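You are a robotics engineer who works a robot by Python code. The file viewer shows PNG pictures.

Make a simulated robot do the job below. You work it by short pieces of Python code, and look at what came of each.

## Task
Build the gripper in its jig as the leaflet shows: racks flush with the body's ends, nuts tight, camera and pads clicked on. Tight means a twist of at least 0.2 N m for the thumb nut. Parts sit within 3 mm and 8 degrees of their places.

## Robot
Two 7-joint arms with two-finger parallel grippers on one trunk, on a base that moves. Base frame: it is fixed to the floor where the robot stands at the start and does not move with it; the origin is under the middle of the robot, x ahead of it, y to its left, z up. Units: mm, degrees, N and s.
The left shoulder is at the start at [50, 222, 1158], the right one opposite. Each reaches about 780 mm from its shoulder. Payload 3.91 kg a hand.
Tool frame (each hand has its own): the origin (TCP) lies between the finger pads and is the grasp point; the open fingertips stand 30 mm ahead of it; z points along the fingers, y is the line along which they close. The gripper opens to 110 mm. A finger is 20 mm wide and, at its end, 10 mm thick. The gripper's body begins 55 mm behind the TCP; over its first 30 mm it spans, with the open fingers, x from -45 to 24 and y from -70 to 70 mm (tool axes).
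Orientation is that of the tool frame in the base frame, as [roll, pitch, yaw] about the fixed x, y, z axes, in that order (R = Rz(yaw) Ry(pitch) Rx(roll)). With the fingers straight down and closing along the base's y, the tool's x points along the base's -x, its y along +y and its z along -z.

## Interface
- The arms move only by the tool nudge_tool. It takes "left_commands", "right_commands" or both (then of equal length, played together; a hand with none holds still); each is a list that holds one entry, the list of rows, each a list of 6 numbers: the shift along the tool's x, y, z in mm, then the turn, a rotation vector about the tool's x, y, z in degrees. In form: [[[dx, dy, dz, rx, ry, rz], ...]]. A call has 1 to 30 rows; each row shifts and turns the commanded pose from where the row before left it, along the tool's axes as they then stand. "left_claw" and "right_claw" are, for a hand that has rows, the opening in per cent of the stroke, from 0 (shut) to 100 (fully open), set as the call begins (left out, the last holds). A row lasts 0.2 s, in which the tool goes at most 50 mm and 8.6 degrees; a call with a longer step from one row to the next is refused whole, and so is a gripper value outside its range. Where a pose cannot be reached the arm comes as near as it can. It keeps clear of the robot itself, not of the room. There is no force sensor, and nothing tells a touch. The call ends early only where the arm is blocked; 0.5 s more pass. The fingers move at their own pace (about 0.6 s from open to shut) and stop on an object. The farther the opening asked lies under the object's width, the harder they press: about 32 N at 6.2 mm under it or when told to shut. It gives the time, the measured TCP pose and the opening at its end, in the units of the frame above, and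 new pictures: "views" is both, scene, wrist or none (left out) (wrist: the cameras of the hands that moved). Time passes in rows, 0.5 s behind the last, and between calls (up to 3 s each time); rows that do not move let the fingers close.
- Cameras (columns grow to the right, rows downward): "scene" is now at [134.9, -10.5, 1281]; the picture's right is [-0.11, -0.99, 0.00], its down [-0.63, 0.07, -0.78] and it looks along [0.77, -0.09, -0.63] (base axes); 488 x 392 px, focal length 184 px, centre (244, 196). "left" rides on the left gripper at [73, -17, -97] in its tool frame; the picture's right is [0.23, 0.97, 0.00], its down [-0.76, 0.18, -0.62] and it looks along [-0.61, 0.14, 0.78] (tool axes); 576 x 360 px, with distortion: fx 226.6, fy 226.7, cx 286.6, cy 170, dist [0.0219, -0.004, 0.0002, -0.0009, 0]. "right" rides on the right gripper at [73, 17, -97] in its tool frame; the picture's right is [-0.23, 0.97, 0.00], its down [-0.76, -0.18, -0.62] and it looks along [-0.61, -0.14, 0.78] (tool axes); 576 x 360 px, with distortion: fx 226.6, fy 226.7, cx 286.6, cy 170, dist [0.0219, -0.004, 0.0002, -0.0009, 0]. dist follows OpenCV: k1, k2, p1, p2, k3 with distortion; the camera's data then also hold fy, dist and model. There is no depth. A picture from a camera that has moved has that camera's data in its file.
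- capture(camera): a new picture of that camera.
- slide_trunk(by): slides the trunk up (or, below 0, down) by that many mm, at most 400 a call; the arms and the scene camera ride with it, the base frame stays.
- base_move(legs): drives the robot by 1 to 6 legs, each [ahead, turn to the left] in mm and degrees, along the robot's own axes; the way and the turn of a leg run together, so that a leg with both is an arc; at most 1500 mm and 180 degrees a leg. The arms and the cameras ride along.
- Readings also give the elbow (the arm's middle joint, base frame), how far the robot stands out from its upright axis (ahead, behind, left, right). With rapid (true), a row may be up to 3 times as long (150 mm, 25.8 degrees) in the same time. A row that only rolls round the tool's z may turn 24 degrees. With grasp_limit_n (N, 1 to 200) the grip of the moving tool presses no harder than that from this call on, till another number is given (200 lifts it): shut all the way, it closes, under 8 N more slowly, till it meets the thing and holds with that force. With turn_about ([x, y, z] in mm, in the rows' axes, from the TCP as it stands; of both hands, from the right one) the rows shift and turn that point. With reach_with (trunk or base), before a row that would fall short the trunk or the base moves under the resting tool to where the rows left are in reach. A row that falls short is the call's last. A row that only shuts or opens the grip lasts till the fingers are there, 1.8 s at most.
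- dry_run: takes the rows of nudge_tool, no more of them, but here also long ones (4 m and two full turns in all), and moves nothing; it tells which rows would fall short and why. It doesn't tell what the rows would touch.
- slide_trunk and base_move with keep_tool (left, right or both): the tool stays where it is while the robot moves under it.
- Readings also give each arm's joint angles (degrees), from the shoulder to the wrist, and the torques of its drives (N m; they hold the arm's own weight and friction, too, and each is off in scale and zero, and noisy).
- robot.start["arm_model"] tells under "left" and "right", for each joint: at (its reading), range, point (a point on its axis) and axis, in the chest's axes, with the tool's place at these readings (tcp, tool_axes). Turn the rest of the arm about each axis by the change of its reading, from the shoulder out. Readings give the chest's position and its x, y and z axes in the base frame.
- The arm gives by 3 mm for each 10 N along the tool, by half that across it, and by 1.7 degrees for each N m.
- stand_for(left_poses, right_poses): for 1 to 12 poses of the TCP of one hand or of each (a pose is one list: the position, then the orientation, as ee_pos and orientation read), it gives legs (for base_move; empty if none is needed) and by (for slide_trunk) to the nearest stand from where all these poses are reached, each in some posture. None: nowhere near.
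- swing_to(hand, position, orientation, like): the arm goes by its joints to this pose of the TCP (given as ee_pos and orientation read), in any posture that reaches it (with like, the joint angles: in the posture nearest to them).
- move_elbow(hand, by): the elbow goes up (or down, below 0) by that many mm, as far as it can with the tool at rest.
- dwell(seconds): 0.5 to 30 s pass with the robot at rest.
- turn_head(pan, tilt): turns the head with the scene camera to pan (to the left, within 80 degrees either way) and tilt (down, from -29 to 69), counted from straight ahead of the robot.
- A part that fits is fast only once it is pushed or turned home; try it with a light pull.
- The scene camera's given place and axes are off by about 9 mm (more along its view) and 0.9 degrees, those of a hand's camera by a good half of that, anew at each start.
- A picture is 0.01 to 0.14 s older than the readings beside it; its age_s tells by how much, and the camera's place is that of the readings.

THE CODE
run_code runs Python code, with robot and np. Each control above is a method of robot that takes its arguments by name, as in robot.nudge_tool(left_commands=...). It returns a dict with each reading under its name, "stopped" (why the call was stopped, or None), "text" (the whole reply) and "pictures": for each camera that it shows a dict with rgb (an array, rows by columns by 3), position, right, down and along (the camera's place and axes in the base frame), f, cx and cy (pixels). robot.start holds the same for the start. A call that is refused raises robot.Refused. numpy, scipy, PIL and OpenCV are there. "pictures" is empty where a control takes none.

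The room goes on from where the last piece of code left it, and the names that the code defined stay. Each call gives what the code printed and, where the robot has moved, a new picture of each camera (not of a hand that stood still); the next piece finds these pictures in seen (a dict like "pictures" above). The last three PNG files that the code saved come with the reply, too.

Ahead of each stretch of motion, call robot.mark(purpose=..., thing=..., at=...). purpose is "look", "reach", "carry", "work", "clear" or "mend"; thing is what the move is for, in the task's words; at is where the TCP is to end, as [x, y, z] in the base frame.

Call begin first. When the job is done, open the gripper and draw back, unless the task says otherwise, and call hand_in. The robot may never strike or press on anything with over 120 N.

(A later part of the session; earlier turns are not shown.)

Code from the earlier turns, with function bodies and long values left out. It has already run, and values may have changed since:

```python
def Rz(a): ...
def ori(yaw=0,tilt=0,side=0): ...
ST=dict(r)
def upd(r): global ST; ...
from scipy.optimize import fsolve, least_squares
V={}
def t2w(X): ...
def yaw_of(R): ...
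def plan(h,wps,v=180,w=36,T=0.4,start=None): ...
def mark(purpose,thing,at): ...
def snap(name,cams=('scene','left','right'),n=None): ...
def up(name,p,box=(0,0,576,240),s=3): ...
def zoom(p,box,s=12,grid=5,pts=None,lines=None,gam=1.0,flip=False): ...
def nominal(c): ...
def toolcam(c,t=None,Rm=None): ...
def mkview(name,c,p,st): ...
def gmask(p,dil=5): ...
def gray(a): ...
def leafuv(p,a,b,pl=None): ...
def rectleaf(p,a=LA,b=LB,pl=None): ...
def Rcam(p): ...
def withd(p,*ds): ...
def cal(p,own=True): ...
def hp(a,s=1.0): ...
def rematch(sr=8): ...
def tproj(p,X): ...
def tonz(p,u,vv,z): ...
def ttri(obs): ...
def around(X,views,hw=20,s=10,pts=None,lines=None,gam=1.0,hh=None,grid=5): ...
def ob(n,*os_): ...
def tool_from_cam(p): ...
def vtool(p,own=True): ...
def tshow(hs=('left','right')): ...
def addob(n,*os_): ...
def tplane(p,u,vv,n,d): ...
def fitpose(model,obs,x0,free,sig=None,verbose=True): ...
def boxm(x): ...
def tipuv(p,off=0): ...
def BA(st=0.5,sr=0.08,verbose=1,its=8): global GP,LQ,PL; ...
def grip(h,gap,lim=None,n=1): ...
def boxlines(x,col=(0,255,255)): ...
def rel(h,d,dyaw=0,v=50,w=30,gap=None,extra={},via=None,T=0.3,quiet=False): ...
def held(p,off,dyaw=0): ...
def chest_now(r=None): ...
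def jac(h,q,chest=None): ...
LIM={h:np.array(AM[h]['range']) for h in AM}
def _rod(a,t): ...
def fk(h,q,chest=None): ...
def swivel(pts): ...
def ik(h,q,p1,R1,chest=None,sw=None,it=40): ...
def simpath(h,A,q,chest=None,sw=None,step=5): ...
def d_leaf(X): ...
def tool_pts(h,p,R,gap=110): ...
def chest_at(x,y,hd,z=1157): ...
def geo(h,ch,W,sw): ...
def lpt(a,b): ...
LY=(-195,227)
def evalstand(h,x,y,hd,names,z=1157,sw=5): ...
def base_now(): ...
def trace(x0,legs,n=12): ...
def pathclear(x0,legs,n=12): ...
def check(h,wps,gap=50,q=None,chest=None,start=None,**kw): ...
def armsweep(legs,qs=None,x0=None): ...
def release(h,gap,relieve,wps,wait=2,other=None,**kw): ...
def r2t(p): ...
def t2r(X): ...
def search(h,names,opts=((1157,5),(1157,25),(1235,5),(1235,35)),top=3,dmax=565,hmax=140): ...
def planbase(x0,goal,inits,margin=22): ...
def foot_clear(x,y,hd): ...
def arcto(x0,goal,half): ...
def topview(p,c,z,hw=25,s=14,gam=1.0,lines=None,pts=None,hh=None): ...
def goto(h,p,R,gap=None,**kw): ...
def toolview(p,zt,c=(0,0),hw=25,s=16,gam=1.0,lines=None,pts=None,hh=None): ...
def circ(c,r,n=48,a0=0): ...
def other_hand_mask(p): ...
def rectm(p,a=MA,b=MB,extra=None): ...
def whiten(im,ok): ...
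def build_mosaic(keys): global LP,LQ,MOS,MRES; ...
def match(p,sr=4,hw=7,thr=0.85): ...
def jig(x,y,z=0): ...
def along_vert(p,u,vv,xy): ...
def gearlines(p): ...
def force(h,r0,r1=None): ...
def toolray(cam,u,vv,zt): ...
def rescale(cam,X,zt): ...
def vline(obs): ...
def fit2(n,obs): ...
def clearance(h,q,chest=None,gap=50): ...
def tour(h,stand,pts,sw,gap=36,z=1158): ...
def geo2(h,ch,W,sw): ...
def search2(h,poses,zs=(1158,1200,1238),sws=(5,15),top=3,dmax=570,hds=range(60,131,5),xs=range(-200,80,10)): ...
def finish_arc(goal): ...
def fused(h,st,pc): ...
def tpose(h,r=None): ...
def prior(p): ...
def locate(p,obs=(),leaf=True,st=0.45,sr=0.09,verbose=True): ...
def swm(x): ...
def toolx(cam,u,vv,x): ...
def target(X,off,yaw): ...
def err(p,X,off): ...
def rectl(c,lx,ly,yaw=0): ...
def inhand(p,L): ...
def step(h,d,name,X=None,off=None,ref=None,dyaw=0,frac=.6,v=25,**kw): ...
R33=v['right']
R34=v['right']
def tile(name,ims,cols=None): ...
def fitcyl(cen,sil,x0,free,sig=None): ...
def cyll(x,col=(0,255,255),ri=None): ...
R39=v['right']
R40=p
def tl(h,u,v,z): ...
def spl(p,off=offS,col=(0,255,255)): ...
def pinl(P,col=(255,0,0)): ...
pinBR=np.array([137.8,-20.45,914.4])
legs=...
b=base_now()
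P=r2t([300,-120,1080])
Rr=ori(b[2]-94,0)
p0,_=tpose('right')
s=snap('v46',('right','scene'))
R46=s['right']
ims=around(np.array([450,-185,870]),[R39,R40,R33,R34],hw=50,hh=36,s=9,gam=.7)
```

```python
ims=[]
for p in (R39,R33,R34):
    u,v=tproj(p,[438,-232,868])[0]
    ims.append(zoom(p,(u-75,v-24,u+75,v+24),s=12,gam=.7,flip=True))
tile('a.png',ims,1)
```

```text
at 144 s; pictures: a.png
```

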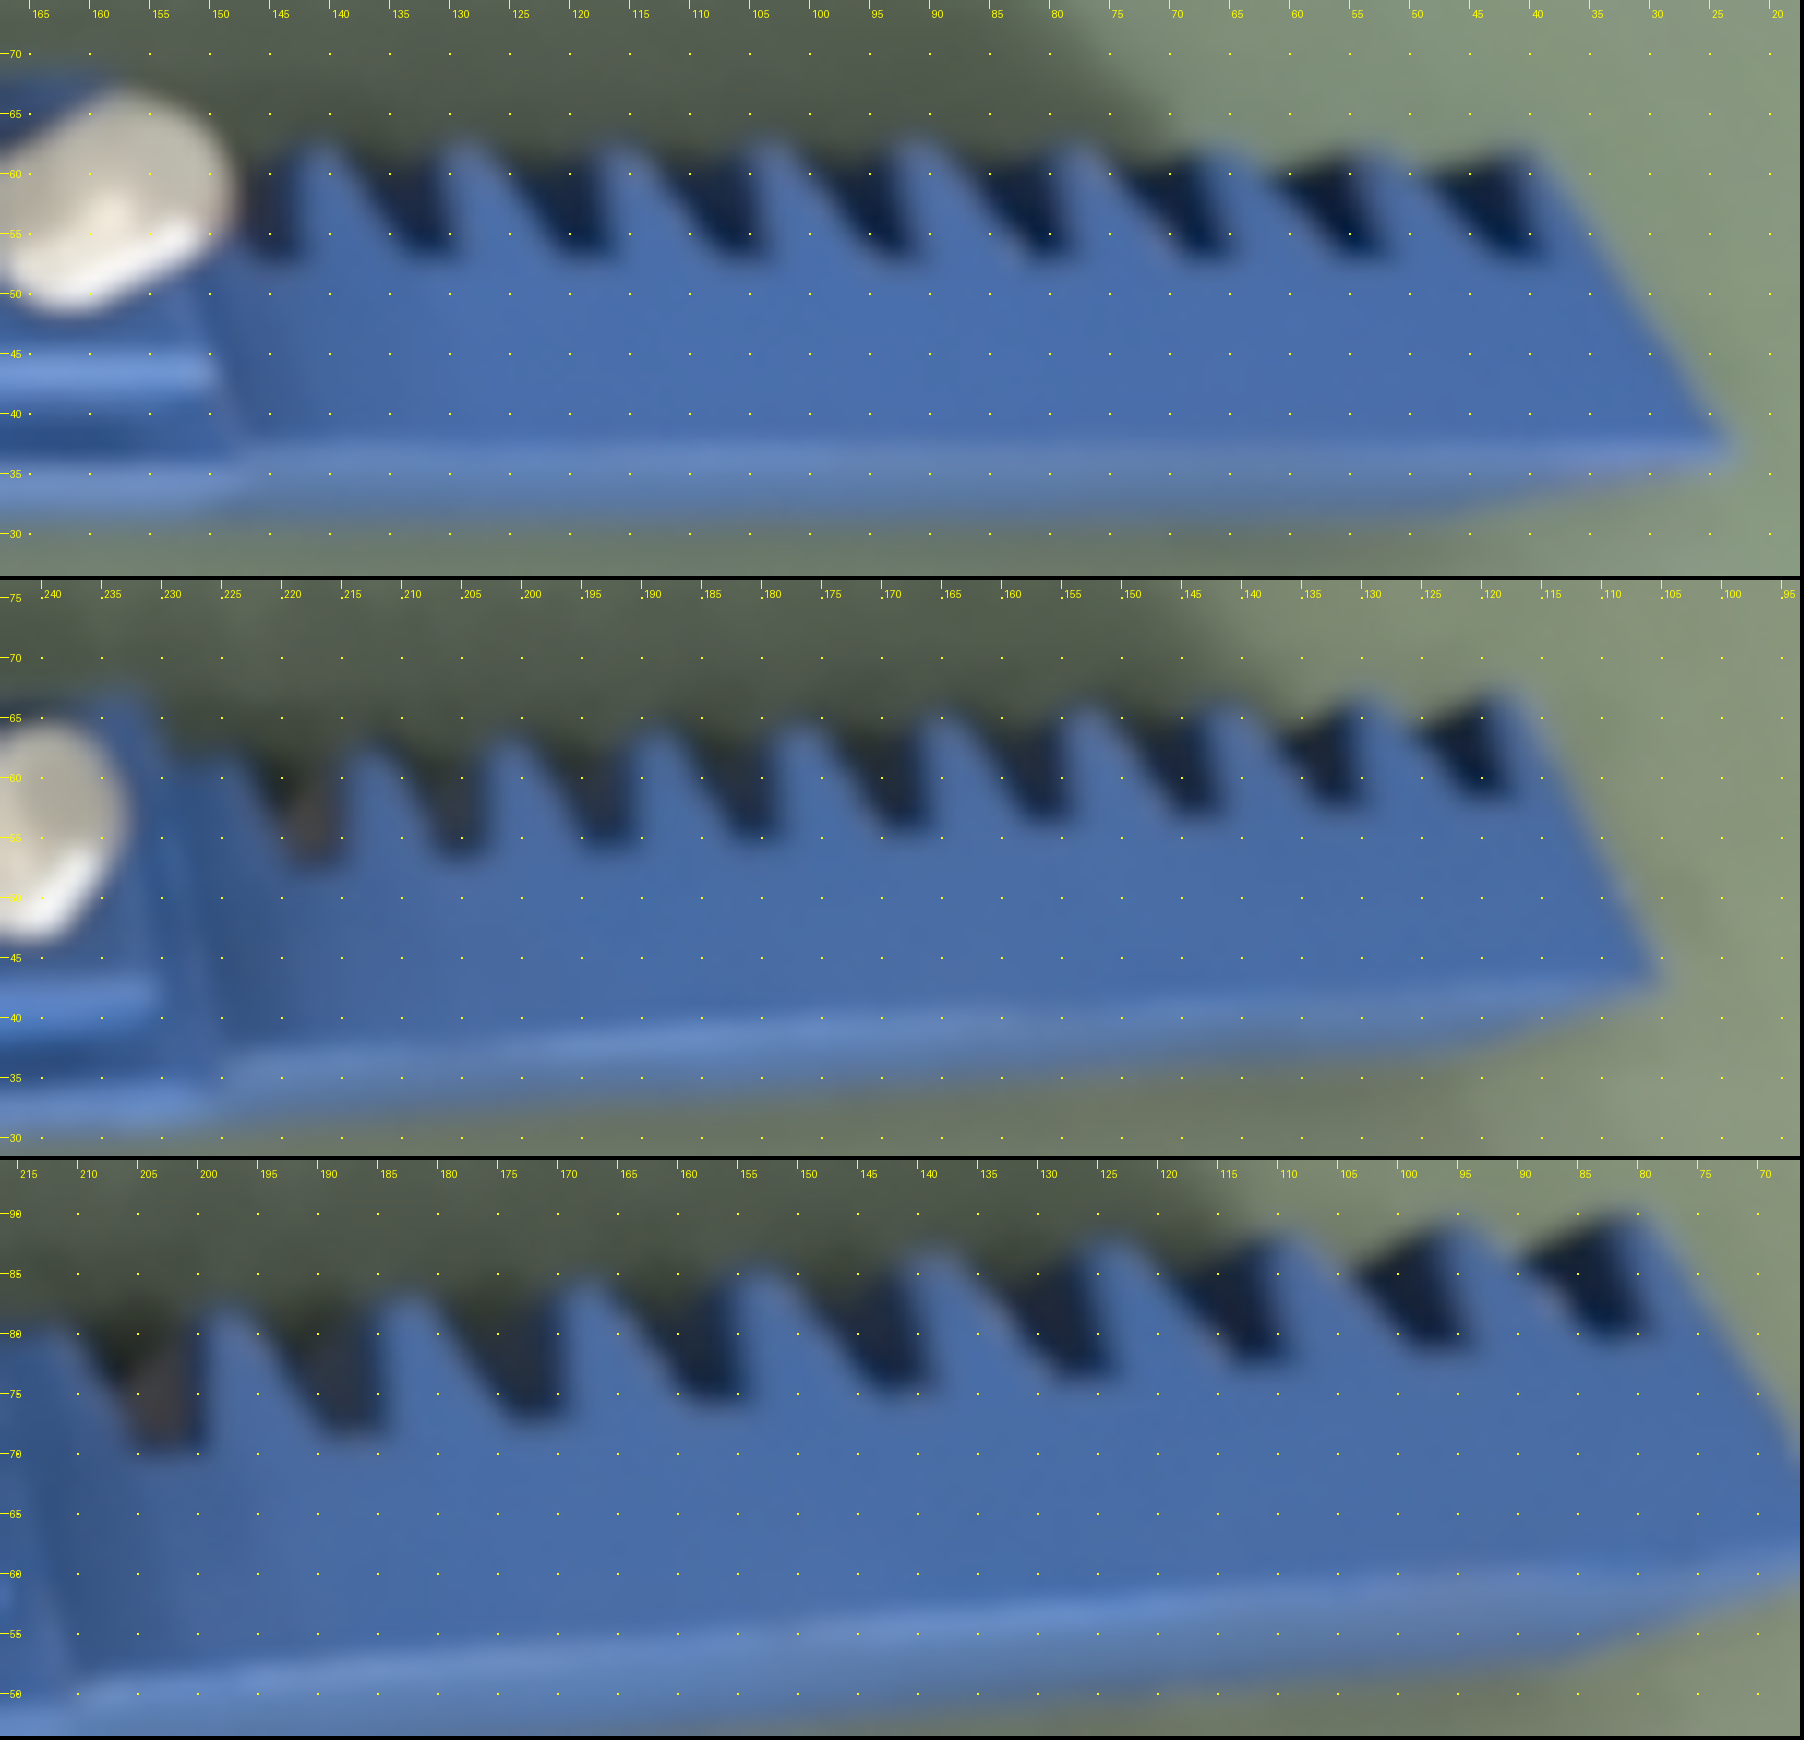

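```python
RK=dict(x=440,y=-172,z=850.5,yaw=-102,L=95,H=17.5,W=14,Wr=9,p=7.54,g0=27,t0=-1,t1=18,Lp=20,hp=5,ss=10,ts=9,zs=42)
def rk_local(m):
    H=m['H']; Hp=H+m['hp']; d={}
    for k in range(9): d['g%d'%k]=[m['g0']+k*m['p'],m['Wr'],H]; d['t%d'%(k+1)]=[m['g0']+(k+.5)*m['p'],m['W'],H]
    d.update(eT=[m['L'],m['W'],H],eB=[m['L'],0,H],eB0=[m['L'],0,0],hB0=[0,0,0],hT0=[0,m['W'],0],hB=[0,0,H],pB0=[0,m['t0'],H],pB=[0,m['t0'],Hp],pT=[0,m['t1'],Hp],qB=[m['Lp'],m['t0'],Hp],qT=[m['Lp'],m['t1'],Hp],stud=[m['ss'],m['ts'],m['zs']])
    return d
def rk_w(m,q): return np.array([m['x'],m['y'],m['z']])+np.array(q,float)@Rz(m['yaw']).T
def rk_model(m): return {k:rk_w(m,q) for k,q in rk_local(m).items()}
O={}
O['39']=dict(g0=(144.8,52.6),g1=(131.8,52.8),g2=(119,52.9),g3=(106.2,52.8),g4=(93.4,52.8),g5=(80.4,52.8),g6=(67.2,52.8),g7=(54.2,52.8),g8=(41.2,52.8),t1=(140.6,63),t2=(128.5,63),t3=(116,62.8),t4=(103.4,62.8),t5=(91,62.8),t6=(78,62.6),t7=(65.3,62.4),t8=(52.7,62.4),eT=(39.5,62.3),eB=(22.5,37),eB0=(46.5,31.5),hB0=(196.2,31.5),hT0=(201.5,55),pB=(181.5,36.2),pB0=(186,32.7),hB=(186.8,37),pT=(189.5,68.3),qB=(147,36),stud=(154.8,60.5))
O['33']=dict(g0=(217.2,52.4),g1=(205.2,53.2),g2=(193,54),g3=(180.6,54.7),g4=(168.5,55.5),g5=(156.3,56.2),g6=(144,56.8),g7=(131.9,57.5),g8=(119.6,58.2),t1=(212.4,62.8),t2=(200.7,63.4),t3=(188.6,64.2),t4=(176.7,64.8),t5=(164.7,65.4),t6=(152.6,66),t7=(141,66.4),t8=(129,66.8),eT=(116.8,67.3),eB=(104.5,43),eB0=(122,37.5),pB=(258.5,33),pT=(263,65.3),qT=(231.5,67.3),qB=(225,34.8),stud=(238,58.7))
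O['34']=dict(g0=(202.3,70),g1=(187,71.5),g2=(171.9,72.8),g3=(156.8,74),g4=(141.5,75),g5=(126,76.2),g6=(111,77.2),g7=(96.6,78.4),g8=(81.6,79.4),pB=(253.5,45.7),pT=(259.8,84.3),qT=(220,88),qB=(210.8,49.3),stud=(226.5,82.7))
O['40']=dict(hB0=(172.5,46),hT0=(181,74.5),hB=(157.3,54),pB0=(156,49.5),pB=(149,53.8),pT=(162.5,92.5),stud=(109,88.7))
VV={'39':R39,'33':R33,'34':R34,'40':R40}; keys=list(RK)
def res(f):
    m=dict(zip(keys,f[:len(keys)])); M=rk_model(m); D=f[len(keys):].reshape(4,4); r=[]
    for i,k in enumerate(VV):
        X=np.array([M[n] for n in O[k]]); c=np.array([445,-215,0]); X=(X-c)@Rz(D[i,3]).T+c+D[i,:3]
        r+=list(((tproj(VV[k],X)-np.array(list(O[k].values())))/.4).ravel())
    return np.r_[r,(D/[.6,.6,.6,.15]).ravel()]
s=least_squares(res,np.r_[list(RK.values()),np.zeros(16)],loss='soft_l1'); sd=np.sqrt(np.diag(np.linalg.pinv(s.jac.T@s.jac)))
RKB=dict(zip(keys,s.x)); print({k:'%.2f+-%.2f'%(RKB[k],e) for k,e in zip(keys,sd)}); print(np.round(s.x[len(keys):].reshape(4,4),2),np.sqrt((s.fun**2).mean()))
```

```text
{'x': '442.21+-0.46', 'y': '-172.87+-0.63', 'z': '850.38+-2.04', 'yaw': '-101.23+-0.12', 'L': '95.69+-1.22', 'H': '17.99+-0.44', 'W': '14.07+-0.21', 'Wr': '8.64+-0.15', 'p': '7.82+-0.10', 'g0': '28.53+-0.39', 't0': '-1.62+-0.13', 't1': '15.40+-0.25', 'Lp': '19.30+-0.30', 'hp': '7.47+-0.37', 'ss': '10.13+-0.32', 'ts': '6.97+-0.23', 'zs': '44.38+-0.91'}
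[[-0.1  0.6 -0.4  0. ]
 [ 0.2 -0.2  0.1  0. ]
 [ 0.6 -0.1 -0.1 -0. ]
 [-0.9 -0.1  0.4  0. ]] 0.9434263980254974
at 144 s; pictures: none, as the robot has not moved
```

```python
qL=np.array(ST['left_joint angles']); print('swivel now',swivel(fk('left',qL)[2]))
def simstand(h,stand,wps,q0,z=1158,sw0=None,gap=30,v=400,step=5,detail=False):
    ch=chest_at(*stand,z); p,R,_,_=fk(h,q0,ch); q=q0
    if sw0 is not None: q,_,_=ik(h,q0,p,R,ch,sw0)
    out=[]; st=(p,R)
    for wp in wps:
        o=simpath(h,plan(h,[wp],start=st,v=v,w=90,T=0),q,ch,None,step); Q=np.array([a[0] for a in o]); q=Q[-1]; st=(np.array(wp[0],float),wp[1])
        C=np.array([clearance(h,q_,ch,gap) for q_ in Q]).min(0); mg=np.minimum(Q-LIM[h][:,0],LIM[h][:,1]-Q).min(0)
        out.append(np.r_[max(a[1] for a in o),C,mg.min(),mg.argmin()+1,swivel(fk(h,q,ch)[2])])
        if detail: print(np.round(wp[0]),round(yaw_of(wp[1])),np.round(out[-1]),np.round(q))
    return np.array(out)
Y=lambda a:ori(a,0)
wl=[([248,262,990],Y(0)),([248,256,888],Y(0)),([248,262,970],Y(0)),([130,200,1000],Y(0)),([138,13,975],Y(0)),([138,13,924],Y(0)),([138,13,975],Y(0)),
    ([130,200,1000],Y(0)),([240,320,1000],Y(0)),([388,300,980],Y(0)),([388,280,888],Y(0)),([388,300,980],Y(0)),([240,320,1000],Y(0)),([130,200,1000],Y(0)),([71,-21,975],Y(0)),([71,-21,924],Y(0)),([71,-21,975],Y(0)),
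    ([130,200,1000],Y(0)),([240,330,1000],Y(0)),([420,320,1000],Y(0)),([455,200,970],Y(10)),([446,79,935],Y(10)),([446,79,890],Y(10)),([455,200,970],Y(10)),([420,320,1000],Y(10)),([240,330,1000],Y(10)),([130,200,1000],Y(50)),([124,-44,985],Y(90)),([124,-44,925],Y(90))]
for stand in [(-100,590,-100),(-100,590,-110),(-130,575,-100),(-130,575,-90),(-160,555,-95),(-100,600,-90)]:
    for z,sw0 in ((1158,None),(1158,25),(1200,None)):
        o=simstand('left',stand,wl,qL,z,sw0)
        print(stand,z,sw0,'foot',np.round(foot_clear(*stand)),'ik %.1f'%o[:,0].max(),'clear',np.round(o[:,1:4].min(0)),'at',o[:,1:4].argmin(0),'joint',np.round(o[o[:,4].argmin(),4:6]),o[:,4].argmin(),'sw',np.round([o[:,6].min(),o[:,6].max()]))
```

```text
swivel now 4.717908395494715
(-100, 590, -100) 1158 None foot [29. 36.] ik 1.0 clear [17. -6. 70.] at [ 5  1 20] joint [0. 4.] 18 sw [-22.  22.]
(-100, 590, -100) 1158 25 foot [29. 36.] ik 0.9 clear [18. -6. 70.] at [ 1  1 23] joint [0. 3.] 8 sw [-27.  34.]
(-100, 590, -100) 1200 None foot [29. 36.] ik 3.2 clear [18. -6. 70.] at [ 1  1 23] joint [0. 4.] 18 sw [-15.  31.]
(-100, 590, -110) 1158 None foot [29. 36.] ik 11.4 clear [10. -6. 70.] at [ 5  1 23] joint [0. 4.] 8 sw [-27.  16.]
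(-100, 590, -110) 1158 25 foot [29. 36.] ik 11.4 clear [18. -6. 70.] at [ 1  1 23] joint [0. 6.] 0 sw [-27.  21.]
(-100, 590, -110) 1200 None foot [29. 36.] ik 15.5 clear [18. -6. 70.] at [ 1  1 23] joint [0. 4.] 0 sw [-20.  30.]
(-130, 575, -100) 1158 None foot [29. 62.] ik 0.1 clear [ 4. -6. 70.] at [22  1 23] joint [0. 6.] 25 sw [-25.  24.]
(-130, 575, -100) 1158 25 foot [29. 62.] ik 0.1 clear [ 4. -6. 70.] at [22  1 23] joint [0. 6.] 0 sw [-27.  33.]
(-130, 575, -100) 1200 None foot [29. 62.] ik 0.1 clear [ 7. -6. 70.] at [22  1 23] joint [1. 4.] 25 sw [-18.  34.]
(-130, 575, -90) 1158 None foot [29. 62.] ik 0.1 clear [-9. -6. 70.] at [22  1 20] joint [6. 4.] 25 sw [-13.  19.]
(-130, 575, -90) 1158 25 foot [29. 62.] ik 0.1 clear [-12.  -6.  70.] at [22  1 20] joint [0. 6.] 9 sw [-28.  42.]
(-130, 575, -90) 1200 None foot [29. 62.] ik 0.1 clear [-17.  -6.  70.] at [22  1 20] joint [5. 4.] 25 sw [-8. 26.]
(-160, 555, -95) 1158 None foot [28. 93.] ik 0.1 clear [-17.  -6.  70.] at [22  1 20] joint [3. 6.] 25 sw [-22.  24.]
(-160, 555, -95) 1158 25 foot [28. 93.] ik 0.1 clear [-16.  -6.  70.] at [22  1 23] joint [0. 3.] 7 sw [-28.  34.]
(-160, 555, -95) 1200 None foot [28. 93.] ik 0.1 clear [-14.  -6.  70.] at [22  1 20] joint [5. 4.] 25 sw [-16.  34.]
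(-100, 600, -90) 1158 None foot [38. 27.] ik 9.4 clear [-1. -6. 70.] at [22  1 20] joint [7. 4.] 25 sw [-10.  17.]
(-100, 600, -90) 1158 25 foot [38. 27.] ik 9.7 clear [-5. -6. 70.] at [22  1 20] joint [0. 3.] 10 sw [-27.  44.]
(-100, 600, -90) 1200 None foot [38. 27.] ik 14.4 clear [-14.  -6.  70.] at [22  1 20] joint [7. 4.] 25 sw [-5. 23.]
at 144 s; pictures: none, as the robot has not moved
```

```python
print(LIM['left'].T, LY)
for k in V:
    for c in V[k]:
        st=V[k][c].get('st')
        if st and c!='scene' and k in('v9','v13','v14','v15','v16','v17','v19','v26','v27','v28','v33','v36','v39','v40','v42','v46'):
            ch=chest_now(st); q=st[c+'_joint angles']; p,R,pts,_=fk(c,q,ch); print(k,c,np.round(p),round(yaw_of(R)),np.round(q),'sw %.1f'%swivel(pts),'chest z %.0f'%ch[0][2])
def tool_dense(h,p,R,gap):
    sg=1 if h=='left' else -1; g=gap/2; w=max(64,g+18)
    P_=[(x,y,z,0) for x in np.linspace(-45,24,6) for y in np.linspace(-w,w,11) for z in np.linspace(-55,-115,7)]+[(0,s*(g+7),z,13) for s in(-1,1) for z in(20,5,-10,-25,-40)]+[(82,-19*sg,-108,30),(60,-12*sg,-125,22),(0,0,-140,44),(0,0,-165,46),(0,0,-190,46)]
    P_=np.array(P_,float); return p+P_[:,:3]@R.T,P_[:,3]
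for n,P in (('sp1',(248,256)),('sp2',(317,274)),('sp3',(388,280))):
    print(n)
    for tilt in (0,10,15,20,25,30):
        row=[]
        for yaw in (0,-30,-45,-60,-75,-90,-105,-120):
            R=ori(yaw,tilt); p=np.array([*P,862.])-R@[0,0,25]; X,r=tool_dense('left',p,R,26); row.append((d_leaf(X)-r).min())
        print('  ',tilt,np.round(row))
print(np.round(ori(-90,20),2))
```

```text
[[ -66.  -23. -147.    2. -164. -115. -172.]
 [ 170.  147.  147.  144.  164.  115.  172.]] (-195, 227)
v9 left [ 110.  211. 1035.] -15 [ 107.   62.  -93.  132.  -76.   94. -125.] sw 2.1 chest z 1157
v9 right [106. -13. 987.] -90 [ 95.  19. -90. 119. -86.  89.   9.] sw 3.1 chest z 1157
v13 left [ 111.  209. 1033.] -15 [ 107.   62.  -93.  132.  -76.   93. -125.] sw 2.2 chest z 1158
v13 right [  96. -111. 1080.] 0 [101.  38. -76. 128. -70. 101. -87.] sw -2.2 chest z 1158
v14 right [  79.  374. 1081.] -95 [110.  87. -82. 137. -68. 108.  58.] sw -11.4 chest z 1158
v15 left [  61.  259. 1033.] -94 [ 106.   62.  -93.  132.  -76.   93. -125.] sw 2.1 chest z 1159
v15 right [-260.  213. 1080.] 96 [112.  40. -88. 128. -67.  93.  94.] sw 7.7 chest z 1159
v16 left [463. 217. 931.] -30 [  93.   72. -103.   56.  -83.   82. -147.] sw 9.5 chest z 1158
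v17 left [458. 216. 883.] -31 [  86.   70. -104.   55.  -81.   75. -148.] sw 15.0 chest z 1158
v19 left [103.  -4. 999.] 14 [ 97.  26. -97.  58. -83.  90. -55.] sw 6.8 chest z 1159
v26 left [  12.  250. 1080.] 15 [113.  50. -90. 128. -68.  95.  -7.] sw 4.9 chest z 1159
v27 left [-328. -337. 1081.] -163 [112.  50. -90. 128. -68.  95.  -7.] sw 4.8 chest z 1160
v27 right [ -59. -289. 1081.] -82 [112.  40. -88. 128. -67.  92.  94.] sw 8.1 chest z 1160
v28 right [  42. -247.  924.] -85 [  94.   64. -105.  134.  -96.   81.   79.] sw 6.4 chest z 1157
v33 right [ 499. -170.  928.] -3 [  83.   94.  -93.   63.  -85.   82. -105.] sw 8.7 chest z 1161
v36 right [127.  52. 925.] 0 [ 82.  37. -82.  44. -97.  88. -70.] sw -5.5 chest z 1162
v39 right [ 505. -125.  925.] 0 [  81.   82.  -90.   46.  -85.   83. -113.] sw 7.8 chest z 1159
v40 right [ 504. -123.  889.] 0 [  75.   80.  -91.   44.  -80.   77. -114.] sw 14.2 chest z 1159
v42 right [139. -20. 958.] 0 [ 85.  54. -84.  76. -93.  91. -55.] sw -3.2 chest z 1159
v46 right [ -52. -284. 1078.] 9 [100.  41. -76. 128. -70. 101.   5.] sw -2.5 chest z 1158
sp1
   0 [-2. -2. -2. -2. -2. -2. -2. -2.]
   10 [-4. -2. -1. -2. -0. -1. -2. -2.]
   15 [-6. -1.  1.  3.  2.  6.  5.  2.]
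   20 [-6. -0.  1.  8. 10. 13. 13. 10.]
   25 [-5.  2.  8. 15. 18. 20. 20. 17.]
   30 [-4.  9. 14. 20. 24. 28. 28. 25.]
sp2
   0 [-1. -1. -1. -1. -2. -1. -1. -1.]
   10 [-2.  1. -0.  0.  5. 17. 32. 33.]
   15 [-2.  1. -2.  3. 12. 24. 40. 49.]
   20 [-1.  1.  1.  9. 19. 31. 47. 58.]
   25 [ 1. -0.  7. 15. 24. 39. 55. 65.]
   30 [-2.  1. 11. 19. 31. 47. 62. 73.]
sp3
   0 [15. 34. 34. 34. 34. 34. 34. 34.]
   10 [ 8. 32. 42. 50. 49. 51. 62. 69.]
   15 [ 7. 36. 50. 52. 52. 60. 73. 88.]
   20 [ 5. 41. 50. 51. 57. 70. 84. 99.]
   25 [  5.  42.  49.  53.  65.  79.  91. 106.]
   30 [  5.  42.  48.  58.  73.  85.  98. 113.]
[[-0.   1.   0. ]
 [ 0.9  0.  -0.3]
 [-0.3  0.  -0.9]]
at 144 s; pictures: none, as the robot has not moved
```

```python
def poseq(h,stand,P,R,sw,z=1158,q0=None,gap=30):
    ch=chest_at(*stand,z); best=None
    for q7 in (-90,30):
        q=np.array([95,55,-90,90,-85,90,q7],float) if q0 is None else q0
        q,ep,er=ik(h,q,np.array(P,float),R,ch,sw,it=60)
        if best is None or ep+er<best[1]+best[2]-.3: best=(q,ep,er)
        if ep+er<.5 or q0 is not None: break
    q,ep,er=best; return q,ep+er,clearance(h,q,ch,gap),np.minimum(q-LIM[h][:,0],LIM[h][:,1]-q)
def tipto(P,R,d=25): return np.array(P,float)-R@[0,0,d]
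PL_=[('sp1',tipto([248,256,862],ori(-90,24)),ori(-90,24),10),('sp1up',tipto([248,266,930],ori(-90,24)),ori(-90,24),5),('sp2',tipto([317,274,862],ori(-100,15)),ori(-100,15),10),('sp3',tipto([388,280,862],ori(-40,0)),ori(-40,0),10),
 ('BL',tipto([138,13,898],ori(-20,15)),ori(-20,15),-3),('FL',tipto([71,13,898],ori(-25,24)),ori(-25,24),-3),('FR',tipto([71,-21,898],Y(0)),Y(0),-3),('FRup',tipto([71,-21,950],Y(0)),Y(0),-3),
 ('rack',[446,79,890],Y(10),12),('rackup',[446,79,935],Y(10),8),('corr',[440,300,980],Y(10),3),('corr2',[230,330,1000],Y(10),0),('jig',[124,-44,925],Y(90),-3),('jigup',[124,-44,975],Y(90),-3)]
for stand in [(-100,590,-100),(-100,590,-105),(-115,583,-100),(-115,583,-105),(-130,575,-105),(-130,575,-110),(-150,562,-110)]:
    for z in (1158,1200):
        o=[poseq('left',stand,P,R,sw,z) for n,P,R,sw in PL_]
        print(stand,z,'ik',[(PL_[i][0],round(a[1])) for i,a in enumerate(o) if a[1]>.6],'arm',[(PL_[i][0],round(a[2][0])) for i,a in enumerate(o) if a[2][0]<25],'jt',[(PL_[i][0],int(a[3].argmin()+1),round(a[3].min())) for i,a in enumerate(o) if a[3].min()<8])
```

```text
(-100, 590, -100) 1158 ik [('sp1up', 23), ('corr2', 9)] arm [('BL', 5), ('rack', 22)] jt [('sp1', 4, 3), ('sp1up', 4, 0), ('sp2', 7, 1), ('corr2', 4, 0)]
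(-100, 590, -100) 1200 ik [('sp1up', 6), ('corr2', 12)] arm [('BL', 19), ('rack', 19)] jt [('sp1', 4, 7), ('sp1up', 4, 0), ('sp2', 7, 1), ('corr2', 4, 0)]
(-100, 590, -105) 1158 ik [('sp1up', 34), ('sp2', 3), ('corr2', 20)] arm [('BL', -4), ('rack', 23)] jt [('sp1', 4, 1), ('sp1up', 4, 0), ('sp2', 7, 0), ('corr2', 4, 0)]
(-100, 590, -105) 1200 ik [('sp1up', 16), ('sp2', 3), ('corr2', 24)] arm [('BL', 10), ('rack', 21)] jt [('sp1', 4, 6), ('sp1up', 4, 0), ('sp2', 7, 0), ('corr2', 4, 0)]
(-115, 583, -100) 1158 ik [('sp1up', 14), ('sp2', 4), ('corr2', 4)] arm [('BL', 7), ('rack', 14), ('rackup', 25)] jt [('sp1', 4, 4), ('sp1up', 4, 0), ('sp2', 7, 0), ('corr2', 4, 0)]
(-115, 583, -100) 1200 ik [('sp2', 3), ('corr2', 7)] arm [('BL', 21), ('rack', 10)] jt [('sp1up', 4, 0), ('sp2', 7, 0), ('corr2', 4, 0)]
(-115, 583, -105) 1158 ik [('sp1up', 22), ('sp2', 8), ('corr2', 14)] arm [('BL', -1), ('rack', 15)] jt [('sp1', 4, 3), ('sp1up', 4, 0), ('sp2', 7, 0), ('corr2', 4, 0)]
(-115, 583, -105) 1200 ik [('sp1up', 5), ('sp2', 7), ('corr2', 17)] arm [('BL', 13), ('rack', 12)] jt [('sp1', 4, 7), ('sp1up', 4, 0), ('sp2', 7, 0), ('corr2', 4, 0)]
(-130, 575, -105) 1158 ik [('sp1up', 10), ('sp2', 12), ('corr2', 7)] arm [('BL', 2), ('rack', 6), ('rackup', 18)] jt [('sp1', 4, 4), ('sp1up', 4, 0), ('sp2', 7, 0), ('corr2', 4, 0)]
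(-130, 575, -105) 1200 ik [('sp2', 12), ('corr2', 10)] arm [('BL', 16), ('rack', 3), ('rackup', 23)] jt [('sp1up', 4, 1), ('sp2', 7, 0), ('corr2', 4, 0)]
(-130, 575, -110) 1158 ik [('sp1up', 21), ('sp2', 17), ('rack', 5), ('corr2', 11)] arm [('BL', -2), ('rack', 8), ('rackup', 16)] jt [('sp1', 2, 1), ('sp1up', 2, 0), ('sp2', 7, 0), ('rack', 3, 0), ('corr2', 4, 0)]
(-130, 575, -110) 1200 ik [('sp1up', 21), ('sp2', 17), ('rack', 54), ('rackup', 7), ('corr2', 14)] arm [('BL', 11)] jt [('sp1', 2, 3), ('sp1up', 2, 0), ('sp2', 7, 0), ('rack', 3, 0), ('rackup', 3, 0), ('corr2', 4, 0)]
(-150, 562, -110) 1158 ik [('sp1', 17), ('sp1up', 54), ('sp2', 23), ('rack', 9), ('corr2', 13)] arm [('BL', 3), ('rack', -9), ('rackup', 6)] jt [('sp1', 2, 0), ('sp1up', 2, 0), ('sp2', 7, 0), ('rack', 3, 0), ('corr2', 2, 0)]
(-150, 562, -110) 1200 ik [('sp1', 10), ('sp1up', 47), ('sp2', 23), ('rack', 69), ('rackup', 25), ('corr2', 12)] arm [('BL', 16), ('rackup', 19)] jt [('sp1', 2, 0), ('sp1up', 2, 0), ('sp2', 7, 0), ('rack', 3, 0), ('rackup', 3, 0), ('corr2', 2, 0)]
at 144 s; pictures: none, as the robot has not moved
```

```python
PL_=[('sp1',tipto([248,256,862],ori(-80,24)),ori(-80,24),10),('sp1up',tipto([240,256,905],ori(-80,24)),ori(-80,24),5),('sp1up2',tipto([190,225,925],ori(-70,24)),ori(-70,24),5),
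 ('sp2',tipto([317,274,862],ori(-85,22)),ori(-85,22),10),('sp2up',tipto([310,276,905],ori(-85,22)),ori(-85,22),5),('sp2up2',tipto([250,262,915],ori(-85,22)),ori(-85,22),5),('sp3',tipto([388,280,862],ori(-40,0)),ori(-40,0),10),('sp3up',tipto([380,295,910],ori(-40,0)),ori(-40,0),5),('sp3up2',tipto([280,315,920],ori(-40,0)),ori(-40,0),5),
 ('BL',tipto([138,13,898],ori(-20,24)),ori(-20,24),-3),('BLup',tipto([138,13,950],ori(-20,24)),ori(-20,24),-3),('FL',tipto([71,13,898],ori(-35,22)),ori(-35,22),-3),('FR',tipto([71,-21,898],Y(0)),Y(0),3),('FRup',tipto([71,-21,950],Y(0)),Y(0),-3)]
for stand in [(-100,590,-88),(-100,590,-92),(-110,587,-86),(-110,587,-90),(-120,582,-86),(-120,582,-90),(-200,527,-80)]:
    for z in (1158,1190):
        o=[poseq('left',stand,P,R,sw,z) for n,P,R,sw in PL_]
        print(stand,np.round(foot_clear(*stand)),z,'ik',[(PL_[i][0],round(a[1])) for i,a in enumerate(o) if a[1]>.6],'arm',[(PL_[i][0],round(a[2][0])) for i,a in enumerate(o) if a[2][0]<25],'jt',[(PL_[i][0],int(a[3].argmin()+1),round(a[3].min())) for i,a in enumerate(o) if a[3].min()<10],'FR q4',round(o[-2][0][3]))
print([(PL_[i][0],round(a[2][1])) for i,a in enumerate(o)])
```

```text
(-100, 590, -88) [29. 36.] 1158 ik [] arm [] jt [('sp1', 4, 7), ('sp1up', 4, 4), ('sp1up2', 4, 6), ('sp2up2', 4, 5)] FR q4 33
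(-100, 590, -88) [29. 36.] 1190 ik [('sp3', 84)] arm [] jt [('sp1up', 4, 6), ('sp1up2', 4, 7), ('sp2up2', 4, 6), ('sp3', 3, 3)] FR q4 30
(-100, 590, -92) [29. 36.] 1158 ik [] arm [] jt [('sp1', 4, 5), ('sp1up', 4, 1), ('sp1up2', 4, 3), ('sp2up', 4, 9), ('sp2up2', 4, 2)] FR q4 44
(-100, 590, -92) [29. 36.] 1190 ik [('sp1', 34)] arm [] jt [('sp1', 3, 0), ('sp1up', 4, 3), ('sp1up2', 4, 4), ('sp2up2', 4, 4)] FR q4 42
(-110, 587, -86) [30. 43.] 1158 ik [] arm [] jt [('sp1', 4, 9), ('sp1up', 4, 5), ('sp1up2', 4, 7), ('sp2up2', 4, 7)] FR q4 29
(-110, 587, -86) [30. 43.] 1190 ik [('sp2up2', 13)] arm [] jt [('sp1up', 4, 7), ('sp1up2', 4, 8), ('sp2', 3, 10), ('sp2up2', 3, 0)] FR q4 25
(-110, 587, -90) [30. 43.] 1158 ik [] arm [] jt [('sp1', 4, 7), ('sp1up', 4, 3), ('sp1up2', 4, 4), ('sp2up2', 4, 4)] FR q4 42
(-110, 587, -90) [30. 43.] 1190 ik [('sp1', 24)] arm [] jt [('sp1', 3, 0), ('sp1up', 4, 5), ('sp1up2', 4, 5), ('sp2up2', 4, 6)] FR q4 40
(-120, 582, -86) [30. 51.] 1158 ik [] arm [] jt [('sp1', 4, 9), ('sp1up', 4, 5), ('sp1up2', 4, 6), ('sp2up2', 4, 7)] FR q4 34
(-120, 582, -86) [30. 51.] 1190 ik [] arm [] jt [('sp1up', 4, 7), ('sp1up2', 4, 8), ('sp2up2', 4, 8)] FR q4 31
(-120, 582, -90) [30. 51.] 1158 ik [] arm [] jt [('sp1', 4, 7), ('sp1up', 4, 3), ('sp1up2', 4, 3), ('sp2up2', 4, 4)] FR q4 45
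(-120, 582, -90) [30. 51.] 1190 ik [('sp1', 5)] arm [] jt [('sp1', 3, 0), ('sp1up', 4, 5), ('sp1up2', 4, 5), ('sp2up2', 4, 6)] FR q4 43
(-200, 527, -80) [ 33. 137.] 1158 ik [('sp3', 16)] arm [] jt [('sp1up2', 4, 7), ('sp2', 7, 1), ('sp2up', 7, 1), ('sp3', 3, 0)] FR q4 54
(-200, 527, -80) [ 33. 137.] 1190 ik [] arm [] jt [('sp1', 3, 7), ('sp1up2', 4, 8), ('sp2', 7, 2), ('sp2up', 7, 2)] FR q4 52
[('sp1', 19), ('sp1up', 12), ('sp1up2', 4), ('sp2', 30), ('sp2up', 34), ('sp2up2', 20), ('sp3', 52), ('sp3up', 39), ('sp3up2', 10), ('BL', 47), ('BLup', 73), ('FL', 100), ('FR', 110), ('FRup', 136)]
at 144 s; pictures: none, as the robot has not moved
```

```python
STL=[-108,588,-86]
b=base_now(); legs=arcto(b,STL,54); print(legs,pathclear(b,legs).min(0)); armsweep(legs)
mark('reach','spacer',[248,256,888])
r=upd(robot.base_move(legs=[legs[0],[legs[1][0]*.62,legs[1][1]*.62]])); print(r['stopped'],base_now())
L=finish_arc(STL); print(L,pathclear(base_now(),L).min(0)); armsweep(L)
s=snap('v47',('scene','right')); locate(s['right']); up('b.png',s['right'])
```

```text
[[0.0, 41.04895365360278], [1388.1719769738497, -108.0], [0.0, -122.34895365360276]] [19.6 41. ]
left sweep clear arm/tool/wall [133.5 141.7 128.6] to the other leaflet tcp/elbow [86.  0.] elbow z 1238 end tcp [  74.6  287.4 1080.6]
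right sweep clear arm/tool/wall [ 63.2 169.4 161.7] to the other leaflet tcp/elbow [271. 506.] elbow z 1207 end tcp [-206.8  281.1 1078.1]
None [-381.9  162.2   76.8]
[[516.262475406046, -39.11149609595486], [0.0, -123.68850390404515]] [17.4 41. ]
left sweep clear arm/tool/wall [132.3 141.3 128.7] to the other leaflet tcp/elbow [85.  0.] elbow z 1236 end tcp [  74.1  286.8 1079.6]
right sweep clear arm/tool/wall [ 62.8 167.7 158.2] to the other leaflet tcp/elbow [264. 497.] elbow z 1205 end tcp [-206.9  280.3 1077.1]
('v47', 'right') no landmarks; tool [-197.36, 424.61, 1077.88]
at 151 s; pictures: scene, right, left, b.png
```

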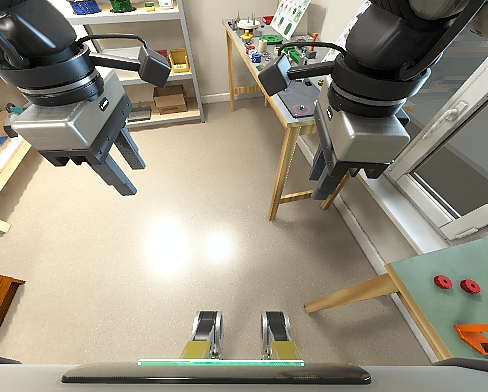

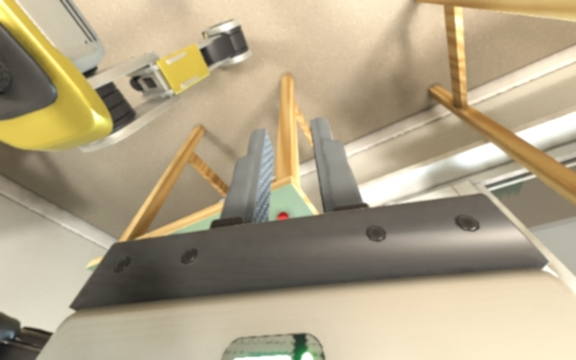

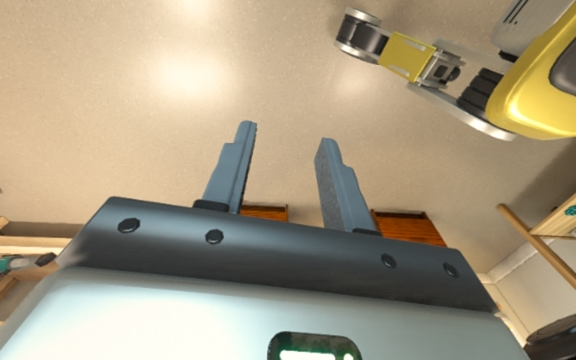

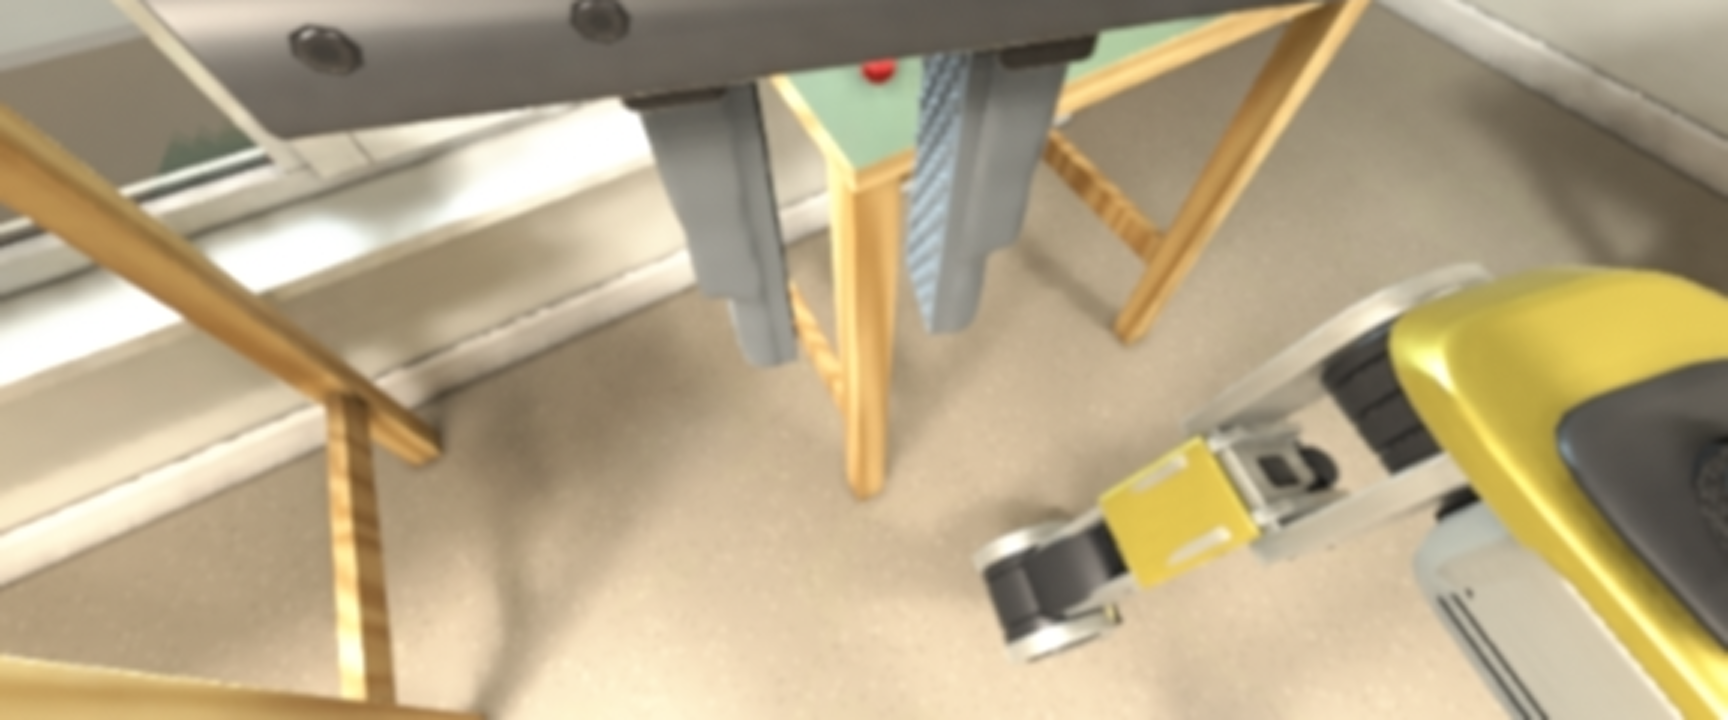

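```python
b=base_now(); STL=[-108,590,-86]
for d in (0,30,60,90):
    x1=np.array([b[0]+d*np.cos(np.radians(b[2])),b[1]+d*np.sin(np.radians(b[2])),b[2]])
    dd=np.array(STL[:2])-x1[:2]; half=(x1[2]-np.degrees(np.arctan2(dd[1],dd[0]))+180)%360-180
    L=([[float(d),0.]] if d else [])+arcto(x1,STL,half)[1:]; c=pathclear(b,L,30).min(0); print(d,np.round(L,1).tolist(),c)
    if d==60: Lsel=L
r=upd(robot.base_move(legs=Lsel)); print(r['stopped'],base_now(),foot_clear(*base_now()))
s=snap('v48'); 
for c in s: locate(s[c])
L48=s['left']; S48=s['scene']; up('b.png',L48)
zoom(S48,(0,60,300,392),s=5,grid=20).save('a.png')
```

```text
0 [[517.9, -38.9], [0.0, -123.9]] [18.1 39.2]
30 [[30.0, 0.0], [490.3, -41.3], [0.0, -121.5]] [21.9 39.2]
60 [[60.0, 0.0], [463.1, -43.9], [0.0, -118.9]] [25.5 39.2]
90 [[90.0, 0.0], [436.3, -47.0], [0.0, -115.8]] [29.  39.2]
None [-106.1  576.6  -86.9] (np.float64(19.10143481327657), np.float64(50.9331324877283))
('v48', 'scene') no landmarks; tool 
('v48', 'left') n 129 corr [-0.  -0.9 -0.4] rms 0.07 pts [] tool [69.41, 272.93, 1080.63]
('v48', 'right') no landmarks; tool [-211.76, 271.75, 1077.35]
at 159 s; pictures: scene, right, left, b.png, a.png
```

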